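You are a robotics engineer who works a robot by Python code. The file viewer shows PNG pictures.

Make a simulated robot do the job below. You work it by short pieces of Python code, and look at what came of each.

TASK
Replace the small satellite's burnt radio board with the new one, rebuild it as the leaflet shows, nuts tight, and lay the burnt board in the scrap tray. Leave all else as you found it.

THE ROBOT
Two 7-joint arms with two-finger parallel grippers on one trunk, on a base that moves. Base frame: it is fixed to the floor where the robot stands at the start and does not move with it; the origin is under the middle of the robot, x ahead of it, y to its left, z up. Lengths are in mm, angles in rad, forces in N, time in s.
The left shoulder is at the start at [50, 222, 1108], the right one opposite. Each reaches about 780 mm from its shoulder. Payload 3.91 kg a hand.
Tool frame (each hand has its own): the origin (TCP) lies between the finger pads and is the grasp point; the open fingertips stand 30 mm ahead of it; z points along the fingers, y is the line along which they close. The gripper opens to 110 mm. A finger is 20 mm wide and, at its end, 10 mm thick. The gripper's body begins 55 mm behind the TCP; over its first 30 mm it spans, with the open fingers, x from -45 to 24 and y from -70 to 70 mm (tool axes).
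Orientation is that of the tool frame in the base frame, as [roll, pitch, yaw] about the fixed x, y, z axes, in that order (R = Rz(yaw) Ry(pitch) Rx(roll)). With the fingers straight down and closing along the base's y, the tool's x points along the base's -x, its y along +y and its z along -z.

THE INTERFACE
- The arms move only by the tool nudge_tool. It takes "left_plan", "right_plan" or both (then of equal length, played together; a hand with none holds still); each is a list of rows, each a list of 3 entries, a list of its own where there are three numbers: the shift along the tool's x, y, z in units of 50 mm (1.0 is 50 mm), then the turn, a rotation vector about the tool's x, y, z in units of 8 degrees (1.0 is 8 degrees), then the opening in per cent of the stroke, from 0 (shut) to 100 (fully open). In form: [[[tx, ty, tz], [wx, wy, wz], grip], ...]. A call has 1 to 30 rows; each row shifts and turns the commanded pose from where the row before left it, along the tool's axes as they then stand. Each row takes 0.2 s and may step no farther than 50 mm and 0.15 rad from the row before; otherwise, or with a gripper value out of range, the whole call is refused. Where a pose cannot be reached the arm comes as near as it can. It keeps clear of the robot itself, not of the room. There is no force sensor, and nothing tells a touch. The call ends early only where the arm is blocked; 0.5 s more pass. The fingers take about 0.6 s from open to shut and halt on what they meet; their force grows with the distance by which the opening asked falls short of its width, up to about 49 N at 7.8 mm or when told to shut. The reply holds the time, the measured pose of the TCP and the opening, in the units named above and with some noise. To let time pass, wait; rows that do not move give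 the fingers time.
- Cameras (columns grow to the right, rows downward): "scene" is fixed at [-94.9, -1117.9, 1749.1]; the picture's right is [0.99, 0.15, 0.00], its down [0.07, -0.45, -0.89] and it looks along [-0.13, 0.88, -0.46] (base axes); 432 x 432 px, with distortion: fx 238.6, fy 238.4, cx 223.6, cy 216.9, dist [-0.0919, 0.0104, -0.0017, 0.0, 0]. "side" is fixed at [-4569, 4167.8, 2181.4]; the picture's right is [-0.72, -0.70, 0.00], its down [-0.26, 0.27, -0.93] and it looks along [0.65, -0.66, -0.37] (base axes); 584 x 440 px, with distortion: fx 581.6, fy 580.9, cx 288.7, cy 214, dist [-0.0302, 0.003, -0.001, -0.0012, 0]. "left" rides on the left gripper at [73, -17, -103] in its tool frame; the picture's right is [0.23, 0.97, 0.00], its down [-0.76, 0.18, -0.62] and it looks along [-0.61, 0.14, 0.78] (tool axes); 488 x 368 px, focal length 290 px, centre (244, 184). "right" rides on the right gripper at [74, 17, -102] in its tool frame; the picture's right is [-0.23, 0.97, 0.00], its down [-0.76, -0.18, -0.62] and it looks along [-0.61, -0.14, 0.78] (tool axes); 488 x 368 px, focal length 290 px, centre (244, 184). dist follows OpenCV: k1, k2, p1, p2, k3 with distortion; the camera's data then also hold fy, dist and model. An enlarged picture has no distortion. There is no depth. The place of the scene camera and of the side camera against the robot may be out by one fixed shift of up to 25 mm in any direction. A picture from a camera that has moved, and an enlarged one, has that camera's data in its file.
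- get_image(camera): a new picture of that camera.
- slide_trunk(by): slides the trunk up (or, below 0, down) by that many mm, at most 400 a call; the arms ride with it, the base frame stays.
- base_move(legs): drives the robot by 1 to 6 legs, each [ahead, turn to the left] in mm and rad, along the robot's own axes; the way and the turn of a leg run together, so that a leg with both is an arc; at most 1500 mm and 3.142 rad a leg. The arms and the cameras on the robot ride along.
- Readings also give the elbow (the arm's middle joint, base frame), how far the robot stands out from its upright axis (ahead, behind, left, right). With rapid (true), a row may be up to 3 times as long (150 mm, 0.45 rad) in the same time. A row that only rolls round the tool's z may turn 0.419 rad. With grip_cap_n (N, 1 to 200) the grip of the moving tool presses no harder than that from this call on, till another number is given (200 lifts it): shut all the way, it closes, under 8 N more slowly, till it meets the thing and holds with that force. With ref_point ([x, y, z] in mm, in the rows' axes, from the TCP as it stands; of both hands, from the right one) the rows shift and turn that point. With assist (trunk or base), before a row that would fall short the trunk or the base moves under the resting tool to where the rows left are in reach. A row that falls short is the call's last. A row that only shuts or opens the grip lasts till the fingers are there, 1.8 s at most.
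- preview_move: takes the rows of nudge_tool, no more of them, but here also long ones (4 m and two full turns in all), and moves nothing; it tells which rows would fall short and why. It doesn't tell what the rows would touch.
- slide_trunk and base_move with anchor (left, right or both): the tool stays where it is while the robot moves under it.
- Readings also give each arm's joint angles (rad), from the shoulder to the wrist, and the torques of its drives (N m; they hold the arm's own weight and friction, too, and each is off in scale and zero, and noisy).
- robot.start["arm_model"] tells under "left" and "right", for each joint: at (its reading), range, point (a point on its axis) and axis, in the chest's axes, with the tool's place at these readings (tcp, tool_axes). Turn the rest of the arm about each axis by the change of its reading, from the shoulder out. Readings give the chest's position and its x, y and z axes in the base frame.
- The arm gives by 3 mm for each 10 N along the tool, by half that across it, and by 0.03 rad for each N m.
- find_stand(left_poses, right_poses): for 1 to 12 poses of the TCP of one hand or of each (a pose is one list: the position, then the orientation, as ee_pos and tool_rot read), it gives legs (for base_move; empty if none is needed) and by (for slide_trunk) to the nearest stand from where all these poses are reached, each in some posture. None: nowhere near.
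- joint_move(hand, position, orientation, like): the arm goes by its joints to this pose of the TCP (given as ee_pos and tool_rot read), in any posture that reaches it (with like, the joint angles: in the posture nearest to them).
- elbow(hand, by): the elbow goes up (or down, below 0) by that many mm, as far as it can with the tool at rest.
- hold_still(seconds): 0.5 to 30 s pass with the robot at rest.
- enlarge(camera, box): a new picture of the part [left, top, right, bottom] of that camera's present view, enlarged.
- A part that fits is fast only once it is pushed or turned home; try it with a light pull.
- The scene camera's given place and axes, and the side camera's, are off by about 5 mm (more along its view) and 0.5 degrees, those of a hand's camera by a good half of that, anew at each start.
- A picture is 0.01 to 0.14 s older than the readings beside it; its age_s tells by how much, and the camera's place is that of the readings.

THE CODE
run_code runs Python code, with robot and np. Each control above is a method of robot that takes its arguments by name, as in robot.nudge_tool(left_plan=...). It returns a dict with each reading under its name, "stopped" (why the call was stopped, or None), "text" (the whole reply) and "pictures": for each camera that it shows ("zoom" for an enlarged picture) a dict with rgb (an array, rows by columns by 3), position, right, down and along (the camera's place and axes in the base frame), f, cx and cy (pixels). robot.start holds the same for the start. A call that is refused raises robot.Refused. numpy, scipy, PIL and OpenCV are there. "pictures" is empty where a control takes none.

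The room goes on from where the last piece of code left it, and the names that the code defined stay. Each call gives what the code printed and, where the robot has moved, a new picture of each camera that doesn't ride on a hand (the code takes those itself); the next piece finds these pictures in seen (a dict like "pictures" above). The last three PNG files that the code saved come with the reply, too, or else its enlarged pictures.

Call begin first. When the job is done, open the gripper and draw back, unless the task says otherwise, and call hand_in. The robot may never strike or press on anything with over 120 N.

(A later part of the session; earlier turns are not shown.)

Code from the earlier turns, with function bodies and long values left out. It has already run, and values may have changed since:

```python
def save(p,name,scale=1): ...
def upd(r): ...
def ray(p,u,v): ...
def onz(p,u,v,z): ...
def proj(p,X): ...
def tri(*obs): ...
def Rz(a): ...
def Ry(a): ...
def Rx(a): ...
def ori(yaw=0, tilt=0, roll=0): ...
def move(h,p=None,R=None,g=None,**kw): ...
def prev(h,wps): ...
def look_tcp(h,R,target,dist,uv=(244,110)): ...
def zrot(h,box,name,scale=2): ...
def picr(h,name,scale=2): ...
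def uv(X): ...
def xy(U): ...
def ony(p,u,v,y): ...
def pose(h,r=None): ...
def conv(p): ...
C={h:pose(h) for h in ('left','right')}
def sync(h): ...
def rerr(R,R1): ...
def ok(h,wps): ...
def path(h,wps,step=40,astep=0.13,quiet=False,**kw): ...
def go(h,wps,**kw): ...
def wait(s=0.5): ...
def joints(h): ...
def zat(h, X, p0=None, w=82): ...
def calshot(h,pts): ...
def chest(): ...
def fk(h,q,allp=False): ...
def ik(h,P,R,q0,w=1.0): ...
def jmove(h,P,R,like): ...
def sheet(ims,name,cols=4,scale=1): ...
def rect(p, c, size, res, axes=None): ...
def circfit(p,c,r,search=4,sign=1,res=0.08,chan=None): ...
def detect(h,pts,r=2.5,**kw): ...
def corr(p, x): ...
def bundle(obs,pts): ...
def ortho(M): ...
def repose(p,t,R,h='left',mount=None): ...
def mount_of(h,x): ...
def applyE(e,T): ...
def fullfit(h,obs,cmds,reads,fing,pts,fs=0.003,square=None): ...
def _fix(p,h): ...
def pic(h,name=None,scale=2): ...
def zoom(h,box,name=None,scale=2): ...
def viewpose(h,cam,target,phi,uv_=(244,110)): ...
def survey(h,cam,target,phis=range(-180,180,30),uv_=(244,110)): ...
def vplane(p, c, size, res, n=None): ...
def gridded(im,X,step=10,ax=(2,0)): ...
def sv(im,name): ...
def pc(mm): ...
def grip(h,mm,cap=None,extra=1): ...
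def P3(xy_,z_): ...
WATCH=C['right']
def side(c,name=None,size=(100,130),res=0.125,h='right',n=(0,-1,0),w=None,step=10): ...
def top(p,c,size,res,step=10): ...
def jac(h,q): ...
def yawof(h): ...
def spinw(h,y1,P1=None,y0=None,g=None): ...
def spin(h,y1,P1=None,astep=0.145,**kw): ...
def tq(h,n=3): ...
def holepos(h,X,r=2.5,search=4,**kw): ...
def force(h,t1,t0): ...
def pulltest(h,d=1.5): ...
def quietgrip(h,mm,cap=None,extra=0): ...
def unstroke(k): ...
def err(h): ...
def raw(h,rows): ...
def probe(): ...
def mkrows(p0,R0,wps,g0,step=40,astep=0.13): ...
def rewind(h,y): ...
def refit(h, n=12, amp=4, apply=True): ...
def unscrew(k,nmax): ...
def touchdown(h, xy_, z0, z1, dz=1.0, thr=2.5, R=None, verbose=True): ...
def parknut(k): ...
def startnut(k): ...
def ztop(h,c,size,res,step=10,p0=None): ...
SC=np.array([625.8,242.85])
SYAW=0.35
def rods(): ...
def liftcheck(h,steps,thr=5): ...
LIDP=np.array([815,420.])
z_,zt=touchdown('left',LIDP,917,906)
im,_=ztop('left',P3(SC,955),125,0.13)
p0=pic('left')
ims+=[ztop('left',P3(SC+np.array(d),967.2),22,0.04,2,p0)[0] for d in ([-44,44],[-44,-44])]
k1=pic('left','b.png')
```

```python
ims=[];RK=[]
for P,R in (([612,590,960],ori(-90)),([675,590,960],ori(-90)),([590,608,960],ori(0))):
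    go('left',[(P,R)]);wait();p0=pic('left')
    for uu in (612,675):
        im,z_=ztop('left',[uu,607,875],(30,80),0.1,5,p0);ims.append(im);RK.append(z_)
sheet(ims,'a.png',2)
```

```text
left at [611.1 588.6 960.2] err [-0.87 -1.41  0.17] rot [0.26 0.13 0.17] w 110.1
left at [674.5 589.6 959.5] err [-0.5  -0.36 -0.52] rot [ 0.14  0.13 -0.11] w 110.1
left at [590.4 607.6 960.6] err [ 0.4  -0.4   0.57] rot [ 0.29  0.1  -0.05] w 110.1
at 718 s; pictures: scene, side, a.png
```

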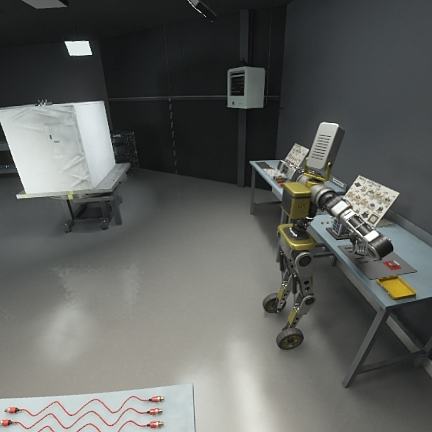

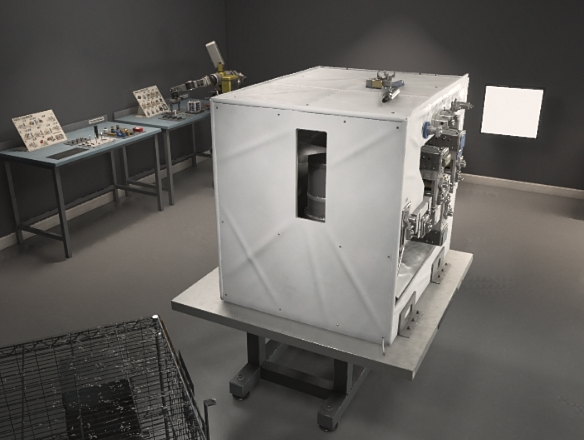

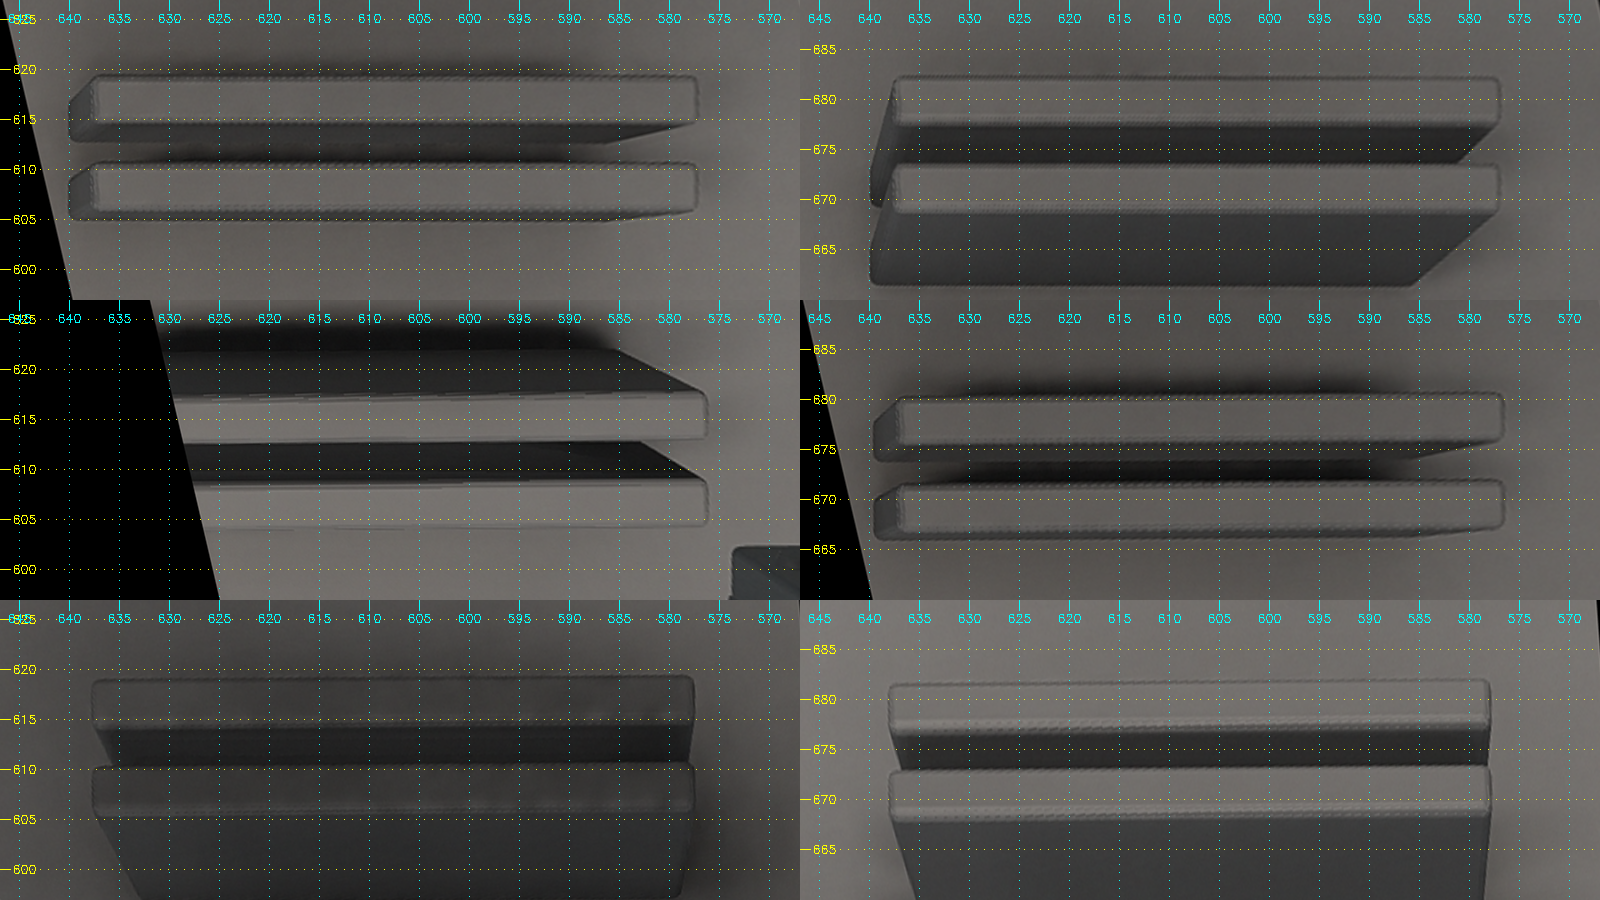

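```python
SYAW=0.5
def satp(du,dv): return SC+Rz(SYAW)[:2,:2]@np.array([du,dv])
PL=satp(0,45.8);PR=satp(0,-45.8);print(PL,PR)
go('left',[([590,560,1050],ori(0),pc(16)),(P3(PL,1050),ori(SYAW)),(P3(PL,1010),None,None,15)]);wait()
p0=pic('left');im1=ztop('left',P3(PL,967),(110,40),0.125,5,p0)[0]
path('left',[(P3(PL,1002),None,None,8)]);wait()
p0=pic('left');im2=ztop('left',P3(PL,967),(110,40),0.125,5,p0)[0]
sheet([im1,im2],'a.png',2);save(p0,'b.png',2)
```

```text
[625.4   288.648] [626.2   197.052]
left at [ 625.   288.8 1010.8] err [-0.39  0.14  0.83] rot [-0.01 -0.07 -0.1 ] w 15.8
left at [ 624.   288.3 1001.2] err [-1.48 -0.37 -0.77] rot [-0.01 -0.19 -0.1 ] w 15.8
at 722 s; pictures: scene, side, a.png, b.png
```

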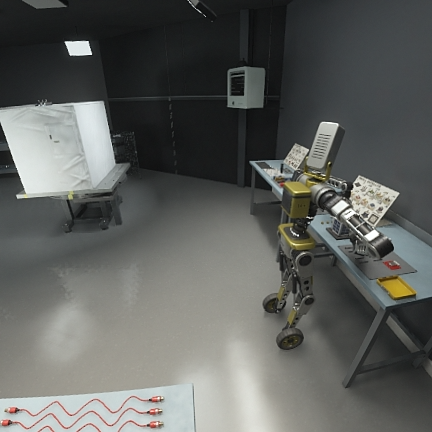

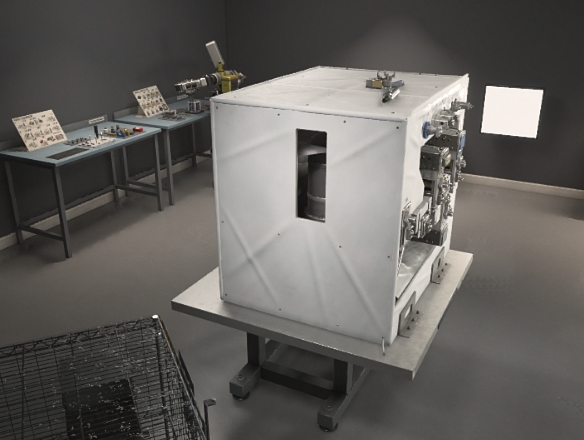

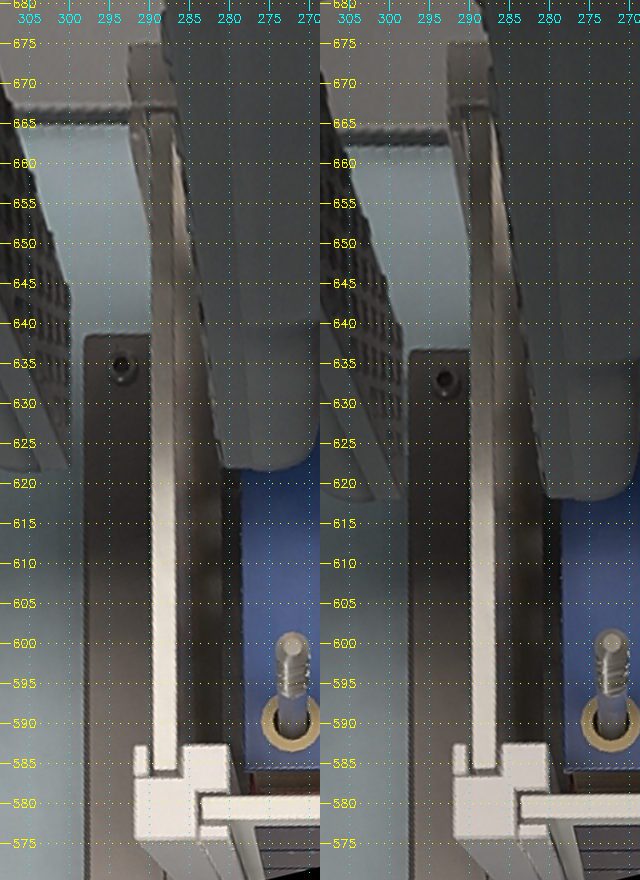

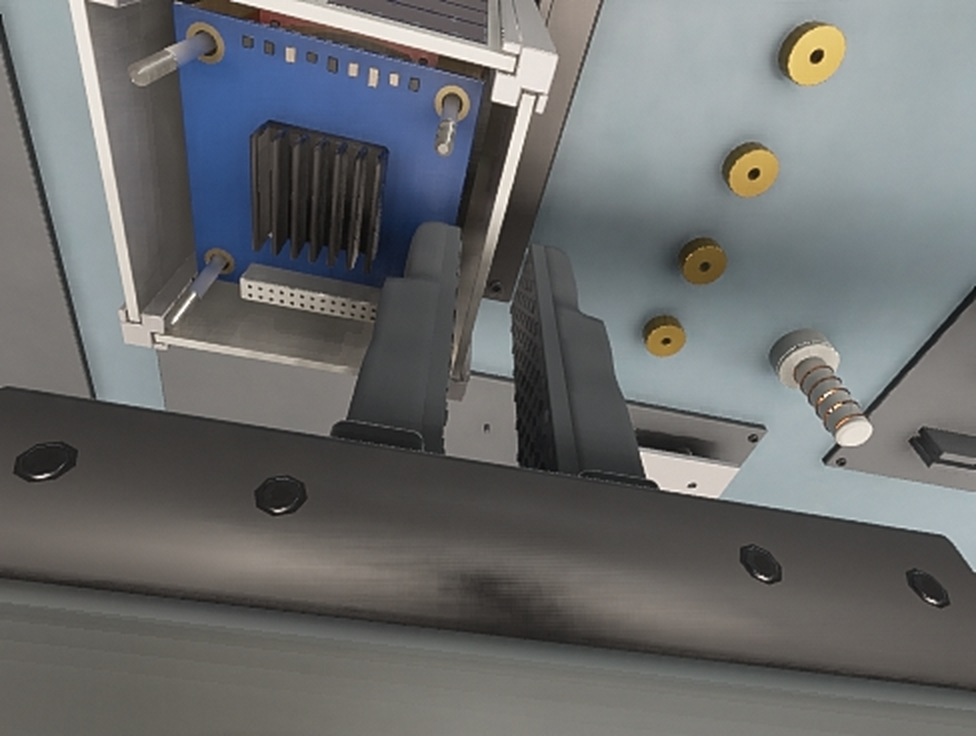

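```python
PL=PL+[0,-0.2]
path('left',[(P3(PL,978),None,None,6)]);wait();t0=tq('left')
grip('left',0,35,2);print(force('left',tq('left'),t0))
PLT=C['left'];PLREF0=pic('left')
liftcheck('left',[1.5,3,6,12,25,40,55,70,85,92],thr=4)
wait();p0=pic('left');PLREF1=zat('left',P3(satp(-42,45.8),967),p0)
liftcheck('left',[5,10],thr=4)
wait();p0=pic('left');PLREF2=zat('left',P3(satp(-42,45.8),967),p0)
sheet([p0,PLREF1,PLREF2],'a.png',3,1.2)
side(P3(PL,990),'b.png',(110,130),0.14);
```

```text
left at [624.4 288.8 978.4] err [-0.99  0.43  0.43] rot [-0.01 -0.07 -0.1 ] w 15.8
left grip 0 -> 1.9
[-0.109 -0.175 -0.229]
[(1.5, [-0.1, 0.2, -0.2]), (3, [-1.4, -0.2, -1.0]), (6, [-0.5, 0.2, -0.7]), (12, [-0.4, 0.2, 0.3]), (25, [-0.3, 0.2, -0.7]), (40, [-0.5, -0.0, -0.1]), (55, [-0.4, 0.3, -0.6]), (70, [-0.7, 0.2, -0.7]), (85, [-0.7, 0.3, -0.2]), (92, [-1.5, 0.4, -1.6])]
[(5, [0.7, -0.4, -0.0]), (10, [0.4, -0.4, 0.0])]
at 753 s; pictures: scene, side, a.png, b.png
```

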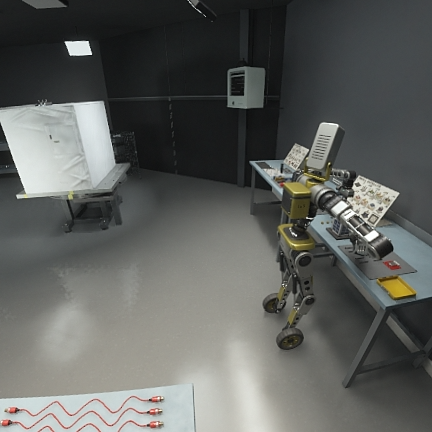

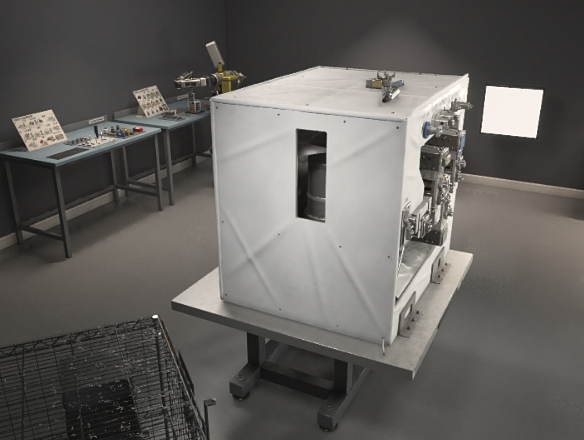

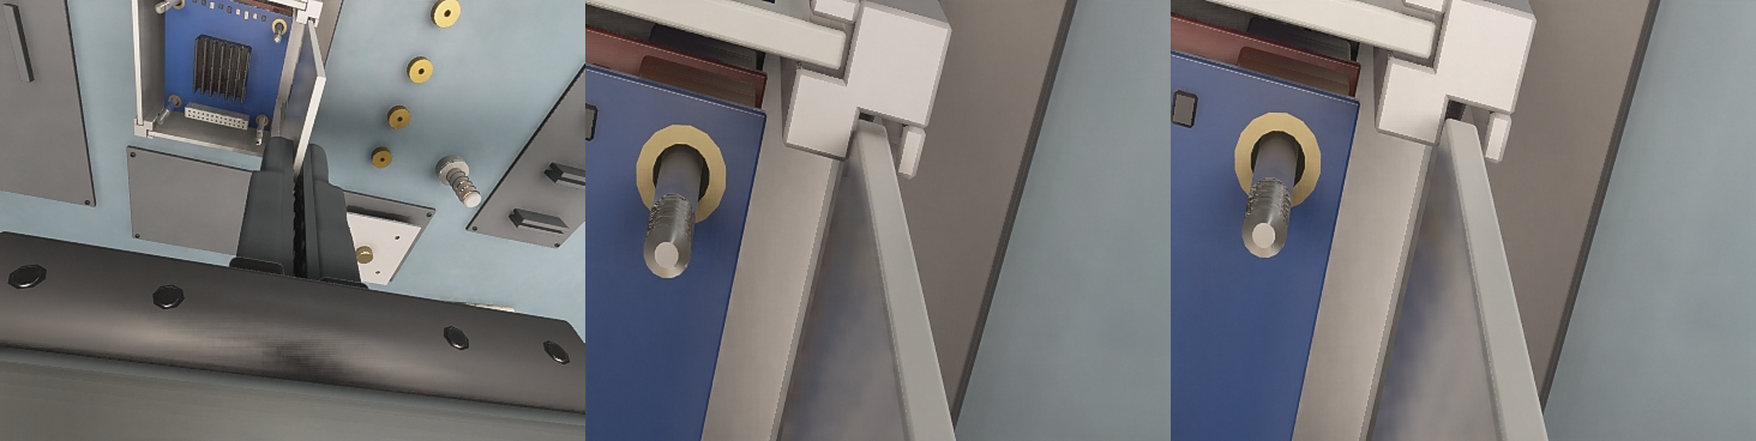

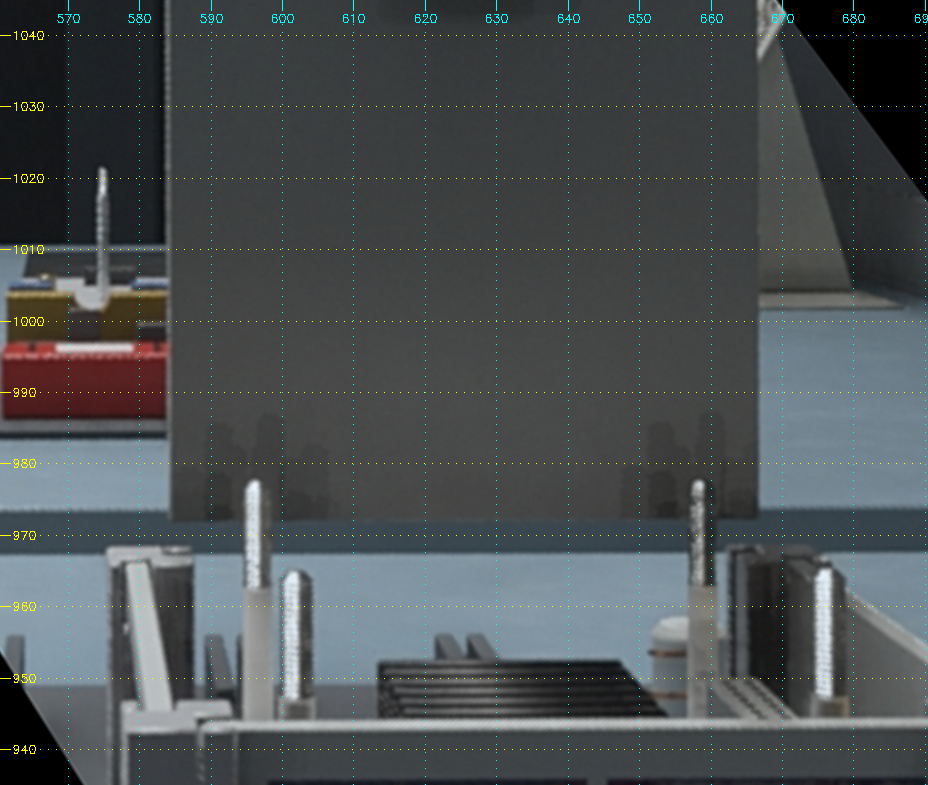

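```python
RS={3:np.array([674.4,607.]),2:np.array([612.4,607.])};RYAW=-89.75
go('left',[(P3(PL,1100),None),([620,450,1100],ori(-45)),(P3(RS[3],1060),ori(RYAW)),(P3(RS[3],989),None,None,20)]);wait()
def rackview(k,name='a.png'):
    p0=pic('left');zb=C['left'][0][2]-108
    a,z1=ztop('left',[RS[k][0],638,877],(20,36),0.04,2,p0)
    im,X=rect(z1,[RS[k][0],638,zb],(20,36),0.04);b=gridded(im,X,2,ax=(0,1))
    sheet([a,b],name,1);return p0
p0=rackview(3);save(p0,'b.png',2)
```

```text
left at [673.9 608.5 988.8] err [-0.52  1.54 -0.16] rot [0.21 0.   0.17] w 1.9
at 757 s; pictures: scene, side, a.png, b.png
```

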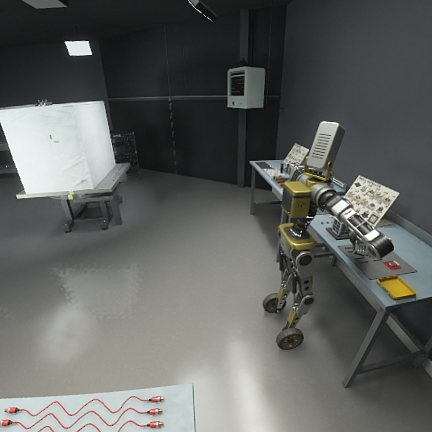

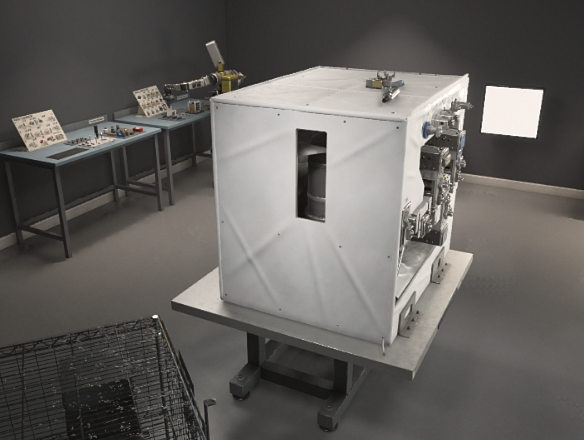

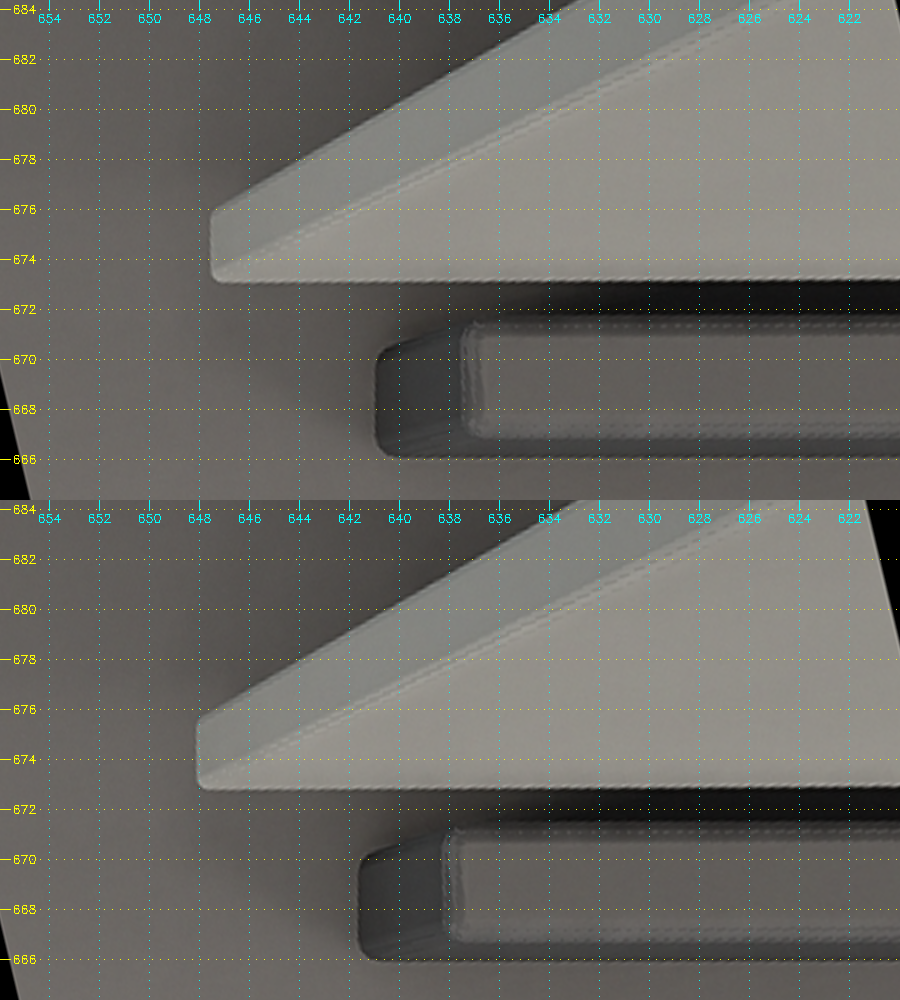

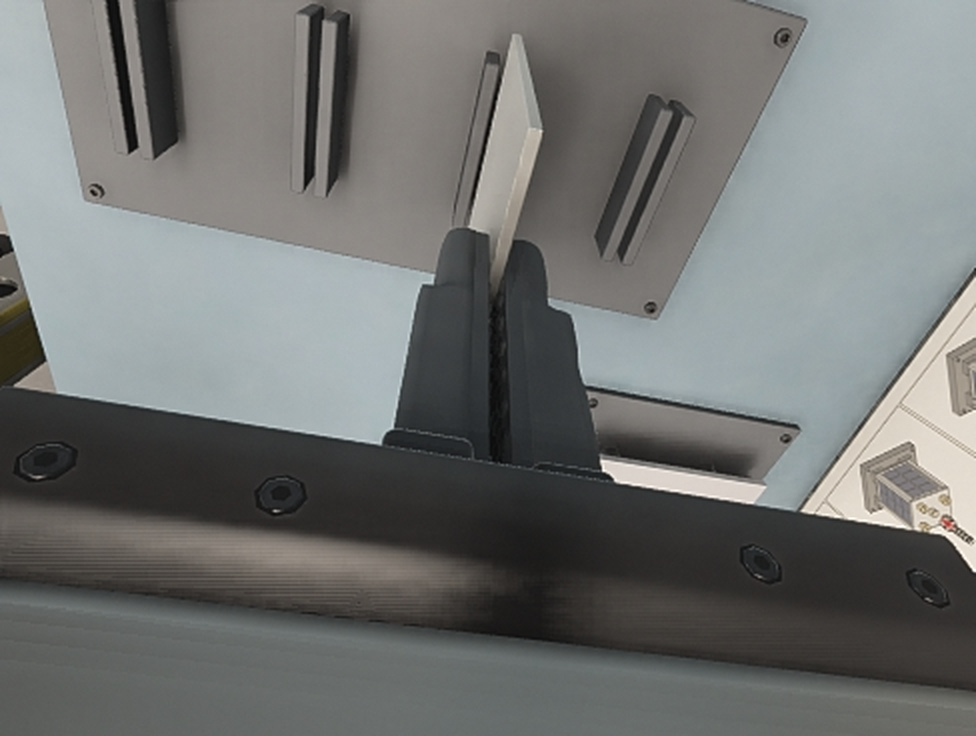

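```python
RS[3]=RS[3]+[-0.75,0]
path('left',[(P3(RS[3],986.5),None)]);wait();rackview(3)
z_,zt=touchdown('left',RS[3],986.5,980,1.0,thr=2.0);print(z_,zt)
```

```text
left at [672.3 607.3 987.8] err [-1.33  0.36  1.34] rot [0.21 0.   0.17] w 1.9
[(985.5, [0.0, 0.1, -0.0]), (984.5, [0.0, 0.1, 0.3]), (983.5, [0.0, 0.2, 0.1]), (982.5, [0.0, 0.1, 0.0]), (981.5, [0.1, 0.3, 0.0]), (980.5, [0.1, 0.2, 0.1])]
980.5 None
at 768 s; pictures: scene, side, a.png
```

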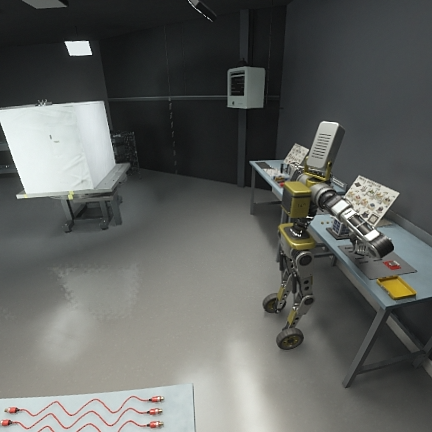

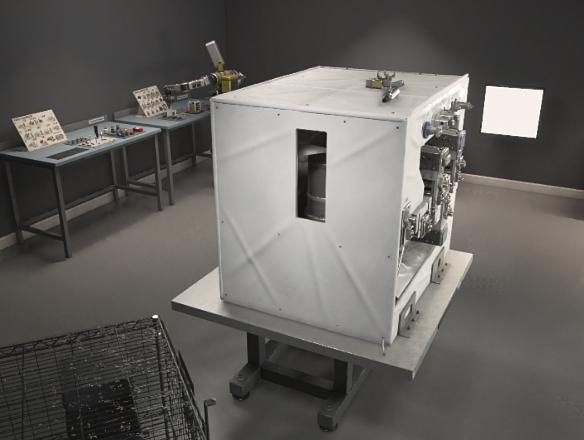

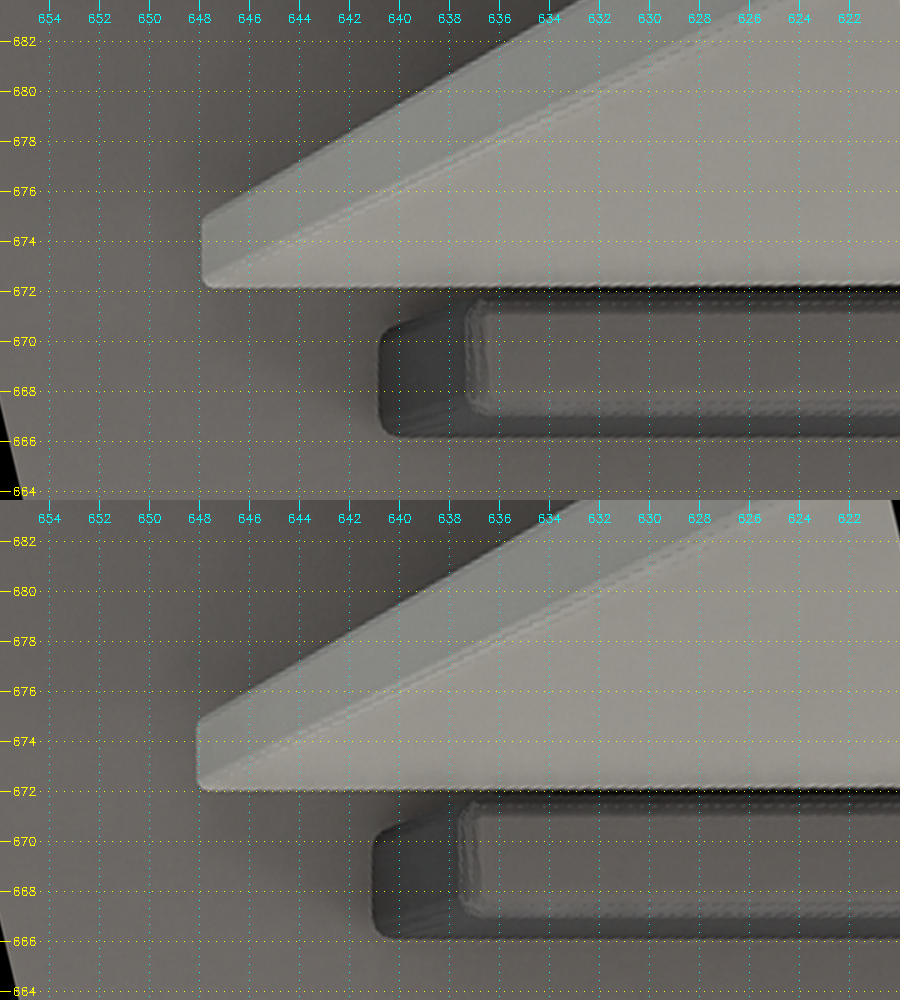

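```python
z_,zt=touchdown('left',RS[3],980,968,3.0,thr=3.0)
assert zt is None
z_,zt=touchdown('left',RS[3],967,958,1.0,thr=2.5);print(zt)
path('left',[(P3(RS[3],zt-0.2),None)]);RKZ={3:zt};RKREF={3:pic('left')};grip('left',16)
path('left',[(P3(RS[3],zt+30),None,None,8),(P3(RS[3],1060),None)]);wait();pic('left','b.png')
go('left',[([620,450,1070],ori(-45)),(P3(PR,1050),ori(SYAW)),(P3(PR,1002),None,None,12)]);wait()
p0=pic('left');sv(ztop('left',P3(PR,967),(110,40),0.125,5,p0)[0],'a.png')
```

```text
[(977.0, [0.1, 0.1, 0.2]), (974.0, [0.1, 0.1, -0.0]), (971.0, [0.0, -0.0, 0.2]), (968.0, [0.1, -0.0, -0.3])]
[(966.0, [-0.1, -0.1, 0.2]), (965.0, [0.0, 0.0, -0.0]), (964.0, [-0.2, -0.3, 0.2]), (963.0, [-0.1, 0.3, 3.7])]
964.0965219514951
left at [673.4 607.  964.2] err [-0.19  0.    0.34] rot [0.1  0.   0.17] w 1.9
left grip 16 -> 16.2
left at [ 673.   607.  1060.2] err [-0.67  0.05  0.24] rot [0.1  0.   0.17] w 16.2
left at [ 624.8  196.9 1002. ] err [-1.34 -0.23 -0.03] rot [0.07 0.14 0.07] w 16.2
at 791 s; pictures: scene, side, b.png, a.png
```

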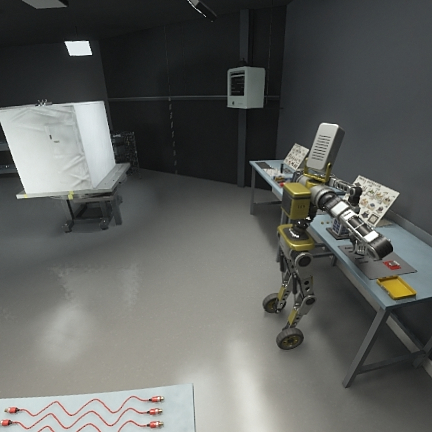

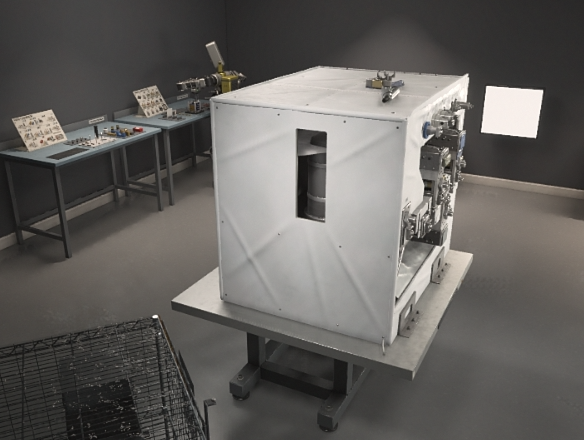

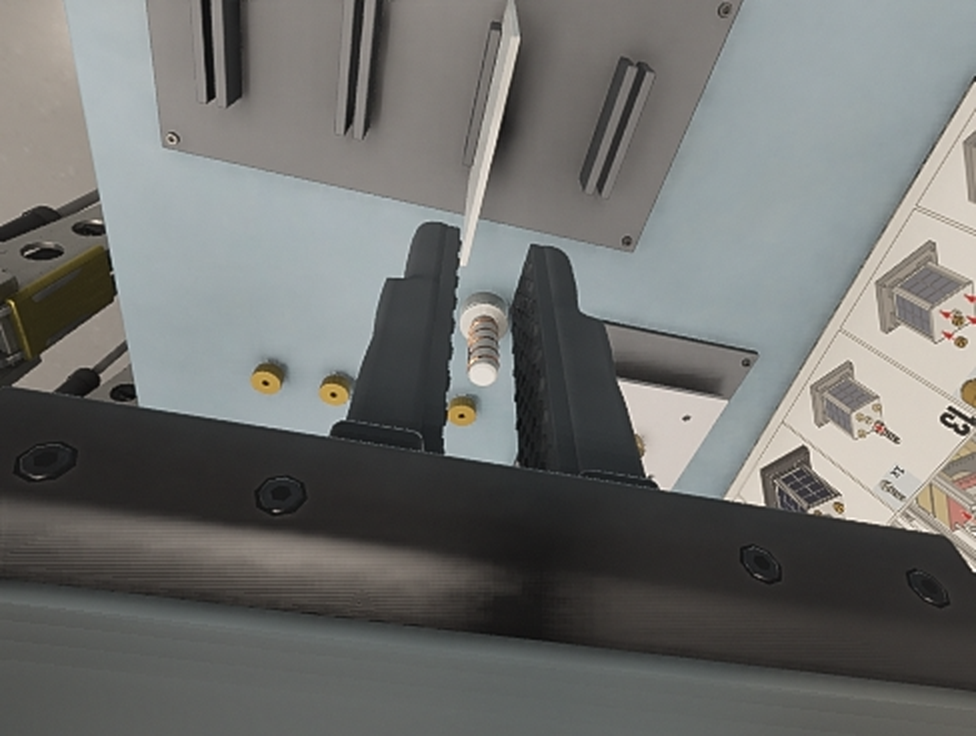

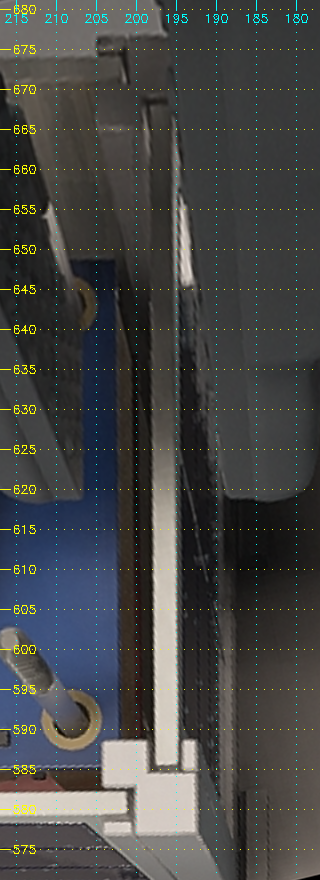

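```python
PR=PR+[0.4,-0.3]
path('left',[(P3(PR,978),None,None,6)]);wait();t0=tq('left')
grip('left',0,35,2);print(force('left',tq('left'),t0))
PRT=C['left'];PRREF0=pic('left')
liftcheck('left',[1.5,3,6,12,25,40,55,70,85,92],thr=4)
wait();p0=pic('left');PRREF1=zat('left',P3(satp(-42,-45.8),967),p0)
liftcheck('left',[5,10],thr=4)
wait();p0=pic('left');PRREF2=zat('left',P3(satp(-42,-45.8),967),p0)
sheet([p0,PRREF1,PRREF2],'c.png',3,1.2)
RS[2]=np.array([611.7,607.])
go('left',[(P3(PR,1105),None),([620,450,1105],ori(-45)),(P3(RS[2],1080),ori(RYAW)),(P3(RS[2],987),None,None,20)]);wait()
p0=rackview(2);save(p0,'b.png',2)
```

```text
left at [626.7 196.4 979.4] err [ 0.09 -0.39  1.37] rot [0.07 0.14 0.07] w 16.2
left grip 0 -> 1.8
[-0.053 -0.018 -0.087]
[(1.5, [0.1, 0.2, -0.3]), (3, [0.0, 0.2, -0.5]), (6, [0.1, 0.2, 0.1]), (12, [0.1, 0.2, 0.2]), (25, [-0.0, 0.1, 0.4]), (40, [-0.3, 0.1, 0.2]), (55, [-0.3, 0.1, 0.0]), (70, [-0.3, 0.1, 0.4]), (85, [-0.3, 0.2, -0.2]), (92, [-0.7, 0.1, -0.2])]
[(5, [0.0, -0.0, 0.6]), (10, [-0.1, -0.0, 1.1])]
left at [612.2 606.1 986.5] err [ 0.53 -0.86 -0.54] rot [ 0.16  0.06 -0.11] w 1.8
at 827 s; pictures: scene, side, c.png, a.png, b.png
```

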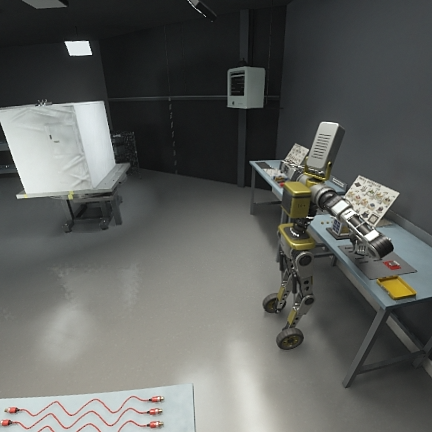

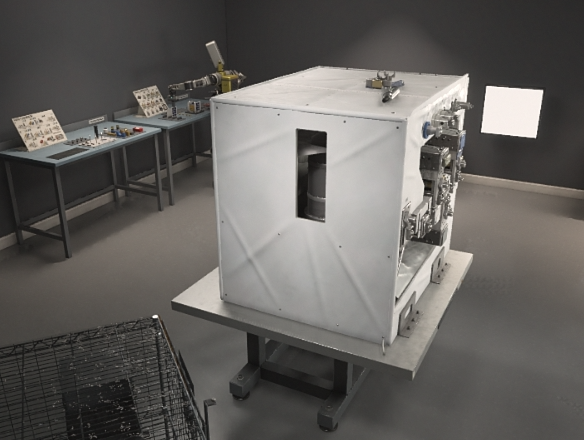

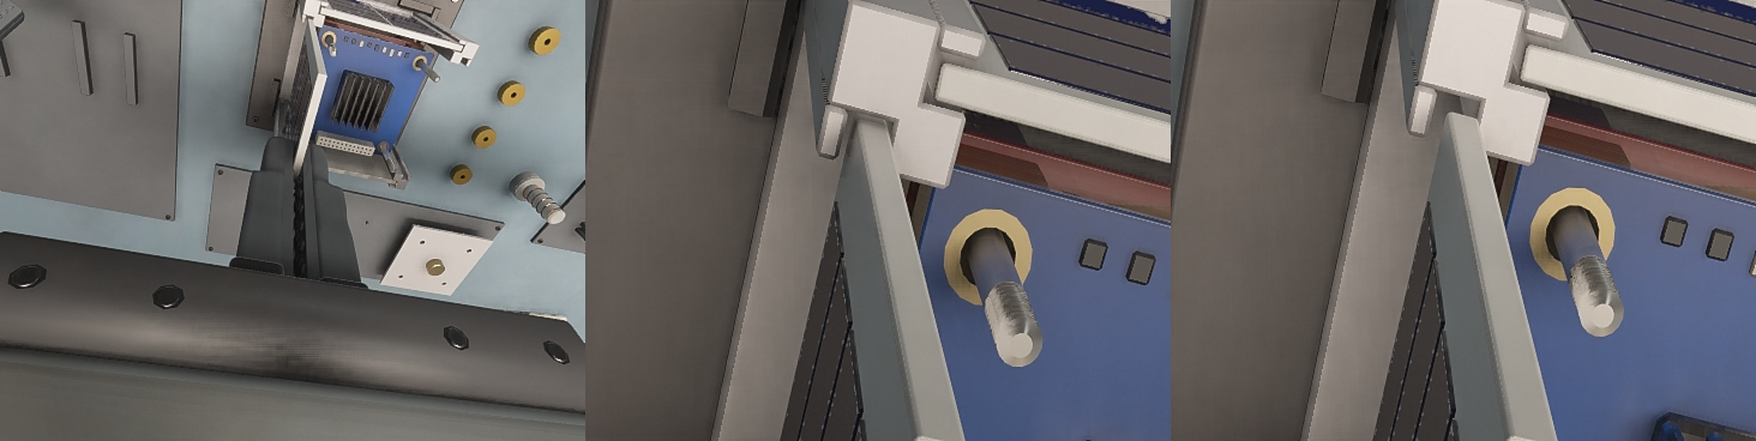

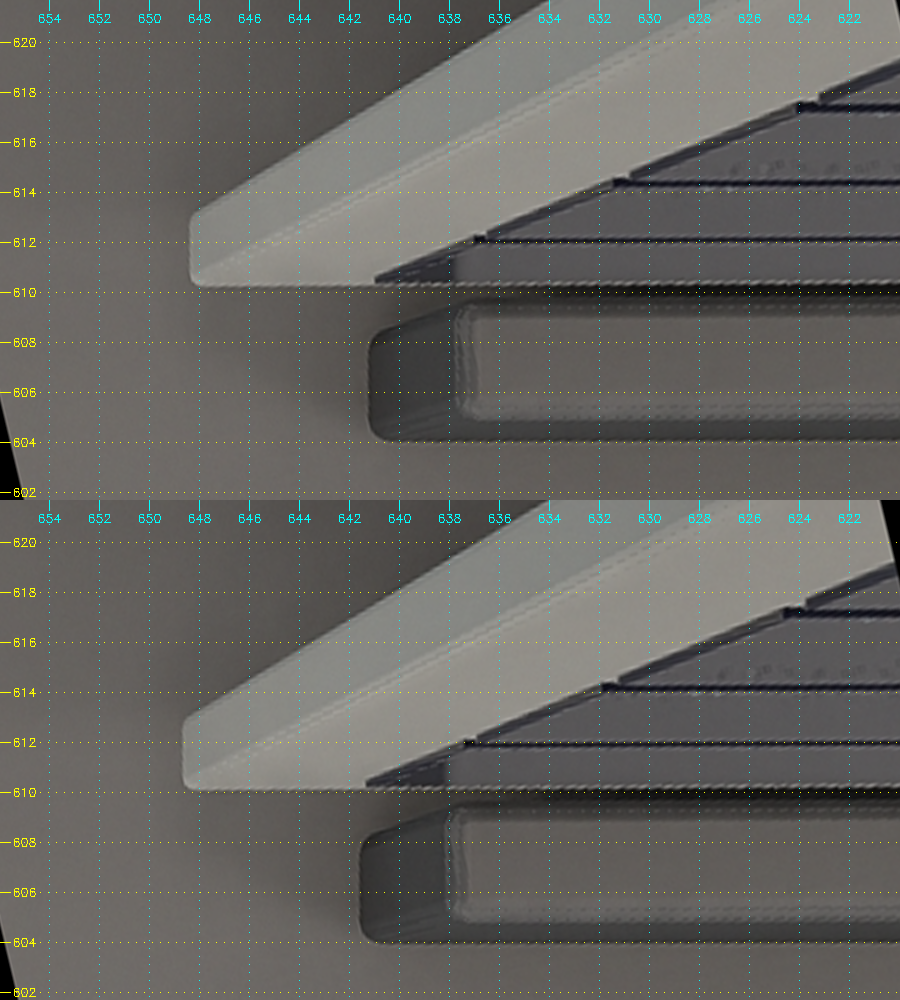

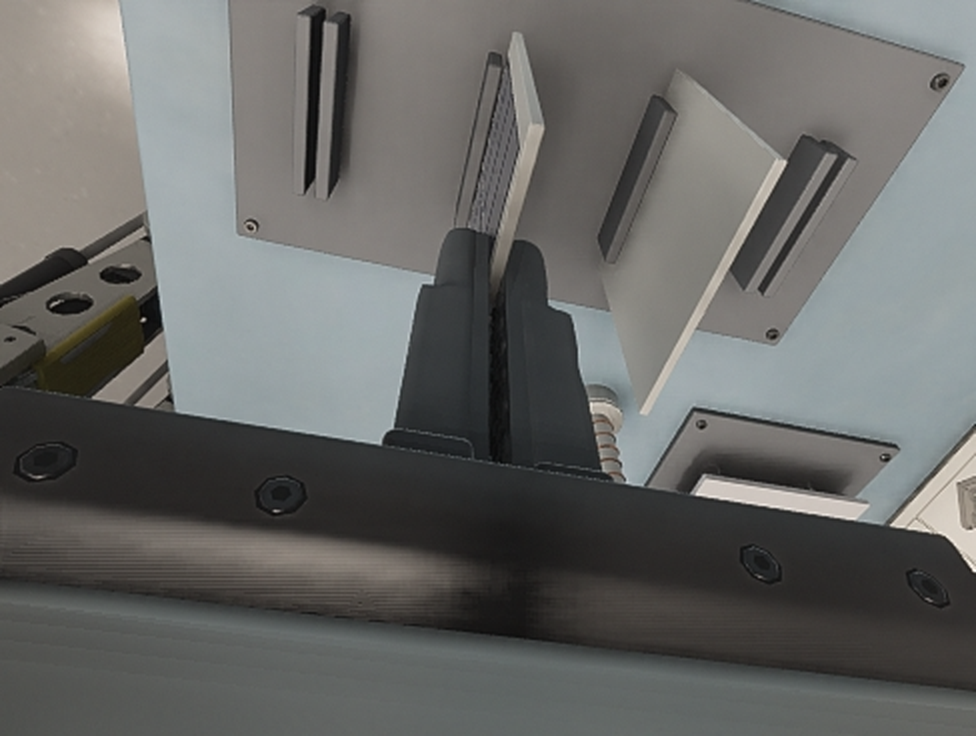

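```python
z_,zt=touchdown('left',RS[2],986,980,1.5,thr=2.0);assert zt is None
z_,zt=touchdown('left',RS[2],980,968,3.0,thr=3.0);assert zt is None
z_,zt=touchdown('left',RS[2],967,958,1.0,thr=2.5);print(zt)
path('left',[(P3(RS[2],zt-0.2),None)]);RKZ[2]=zt;RKREF[2]=pic('left');grip('left',16)
path('left',[(P3(RS[2],zt+30),None,None,8),(P3(RS[2],1060),None)]);wait();pic('left','b.png')
side(P3(satp(0,-36),925),'a.png',(130,130),0.13,step=5);
survey('left',[600,540,1020],P3(SC,950))
```

```text
[(984.5, [-0.1, 0.1, -0.0]), (983.0, [-0.1, 0.2, 0.2]), (981.5, [-0.0, 0.1, 0.5]), (980.0, [-0.1, 0.1, 0.3])]
[(977.0, [0.1, 0.1, -0.6]), (974.0, [-0.1, 0.1, -0.3]), (971.0, [-0.0, 0.0, -0.6]), (968.0, [0.1, 0.3, -0.4])]
[(966.0, [-0.1, 0.0, -0.2]), (965.0, [-0.1, 0.1, 0.4]), (964.0, [0.0, 0.1, 0.1]), (963.0, [0.1, 0.4, 2.6])]
963.7892105392475
left at [610.6 606.5 962.6] err [-1.04 -0.51 -1.04] rot [ 0.16  0.06 -0.11] w 1.8
left grip 16 -> 15.7
left at [ 609.5  606.8 1059.6] err [-2.27 -0.23 -0.44] rot [ 0.16 -0.07 -0.12] w 15.7
-180 [610. 428. 968.] z [ 0.08 -0.98  0.19] q [-0.1   0.59  0.1   1.46  2.36 -1.66  1.23] e 0.0 m 0.35 elbow [315. 561. 984.] wrist [594. 614. 931.]
-150 [622. 428. 972.] z [-0.12 -0.98  0.14] q [ 0.12  0.73 -0.17  1.32  2.43 -1.76  0.68] e 0.0 m 0.25 elbow [ 366.  589. 1010.] wrist [646. 615. 945.]
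-120 [631. 427. 980.] z [-0.28 -0.96 -0.01] q [ 0.33  0.85 -0.44  1.29  2.44 -1.78  0.16] e 0.1 m 0.22 elbow [ 402.  611. 1045.] wrist [684. 610. 982.]
-90 [635. 425. 993.] z [-0.34 -0.92 -0.21] q [ 0.48  0.97 -0.62  1.39  2.39 -1.71 -0.3 ] e 0.0 m 0.3 elbow [ 416.  632. 1080.] wrist [ 699.  599. 1032.]
-60 [ 632.  421. 1005.] z [-0.28 -0.87 -0.41] q [ 0.5   1.08 -0.63  1.58  2.29 -1.57 -0.68] e 0.0 m 0.43 elbow [ 405.  651. 1107.] wrist [ 686.  586. 1082.]
-30 [ 623.  419. 1013.] z [-0.14 -0.82 -0.56] q [ 0.32  1.17 -0.41  1.82  2.15 -1.4  -1.03] e 0.0 m 0.6 elbow [ 374.  665. 1120.] wrist [ 649.  574. 1119.]
0 [ 610.  417. 1016.] z [ 0.07 -0.79 -0.61] q [-0.1   1.17  0.01  2.03  1.99 -1.24 -1.39] e 0.0 m 0.48 elbow [ 327.  667. 1112.] wrist [ 597.  567. 1133.]
30 [ 598.  417. 1013.] z [ 0.28 -0.78 -0.56] q [ 1.01  1.66 -1.47  2.18  2.44 -0.61 -2.28] e 0.0 m 0.33 elbow [ 314.  692. 1236.] wrist [ 546.  565. 1119.]
60 [ 589.  418. 1004.] z [ 0.43 -0.8  -0.41] q [ 1.92  1.82 -2.46  2.21  2.52 -0.52 -3.  ] e 0.2 m 0.1 elbow [ 268.  685. 1196.] wrist [ 507.  571. 1082.]
90 [585. 420. 992.] z [ 0.49 -0.85 -0.21] q [ 2.55  2.57 -2.57  2.22  1.89 -1.19 -3.  ] e 39.3 m 0.0 elbow [ 197.  564. 1019.] wrist [ 479.  590. 1075.]
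120 [589. 424. 980.] z [ 0.44 -0.9  -0.01] q [ 0.11  1.5  -1.01  1.91  0.39  0.91 -1.9 ] e 0.0 m 0.6 elbow [ 334.  689. 1193.] wrist [506. 594. 981.]
150 [598. 426. 971.] z [ 0.29 -0.95  0.14] q [ 0.1   1.3  -0.9   1.68  0.16  1.16 -2.18] e 0.0 m 0.83 elbow [ 341.  676. 1139.] wrist [543. 606. 944.]
at 853 s; pictures: scene, side, b.png, a.png
```

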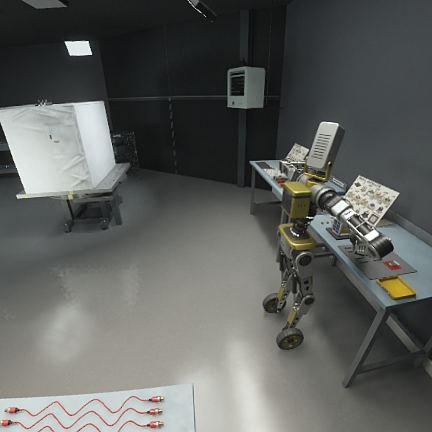

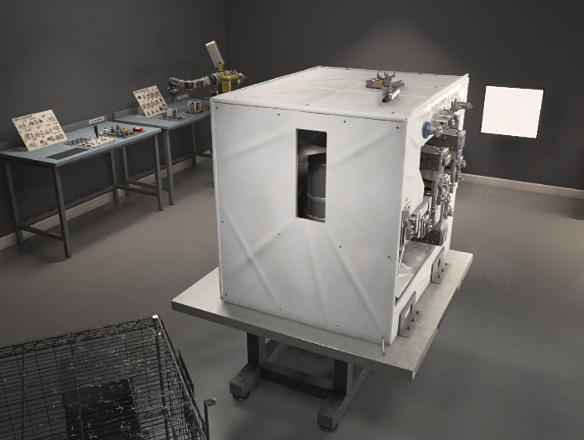

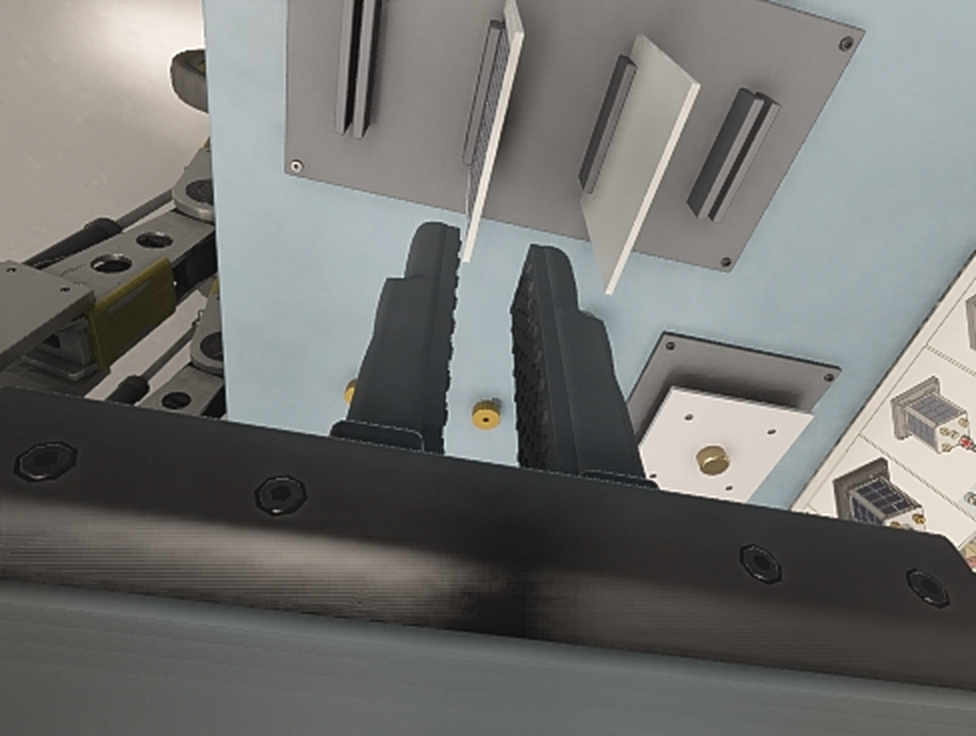

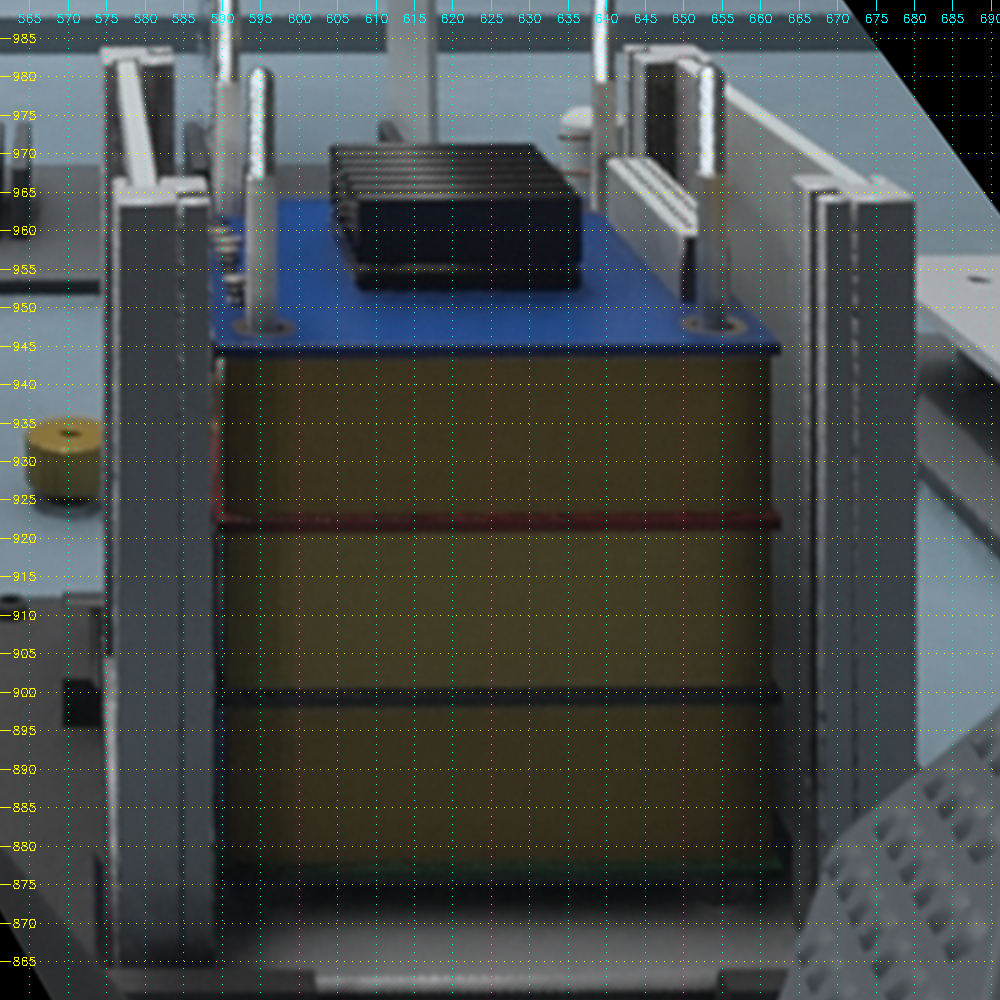

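```python
twl,Rwl=viewpose('left',np.array([600,550,1030.]),P3(SC,955),0)
go('left',[([600,480,1080],ori(-80),100),(twl+[0,0,40],Rwl),(twl,Rwl)]);joints('left');WATCHL=C['left']
go('right',[(WATCH[0]+[0,0,70],WATCH[1]),([600,40,1100],ori(0))]);joints('right')
go('right',[(P3(SC,1050),ori(SYAW),pc(70))]);refit('right',16);joints('right')
p0=pic('right','b.png')
im,_=ztop('right',P3(SC,945.4),100,0.11,5,p0);sv(im,'a.png')
side(P3(satp(0,30),950),'c.png',(110,130),0.14,h='left',n=(0,1,0),step=5);
```

```text
left at [ 608.5  425.4 1025.2] err [-1.62 -1.42 -0.26] rot [-0.14 -0.17 -0.18] w 110.1
left [1.018, 1.546, -1.318, 2.03, 2.363, -0.955, -1.651] elbow [ 344.  689. 1220.]
right at [ 601.5   39.6 1100.6] err [ 1.41 -0.39  0.56] rot [ 0.25 -0.16  0.05] w 110.0
right [1.772, 0.773, -1.567, 2.206, -1.37, 1.599, -1.703] elbow [ 544. -243. 1277.]
right at [ 626.6  243.7 1049.4] err [ 0.78  0.89 -0.58] rot [0.14 0.24 0.1 ] w 70.2
right offset [ 0.63 -0.55  0.21] sd [0.65 0.45 0.42] rot [-0.02  0.18  0.05] sd [0.19 0.12 0.11]
right [1.663, 0.051, -1.623, 1.669, -1.487, 1.515, -1.532] elbow [ 620.  -46. 1253.]
at 881 s; pictures: scene, side, b.png, a.png, c.png
```

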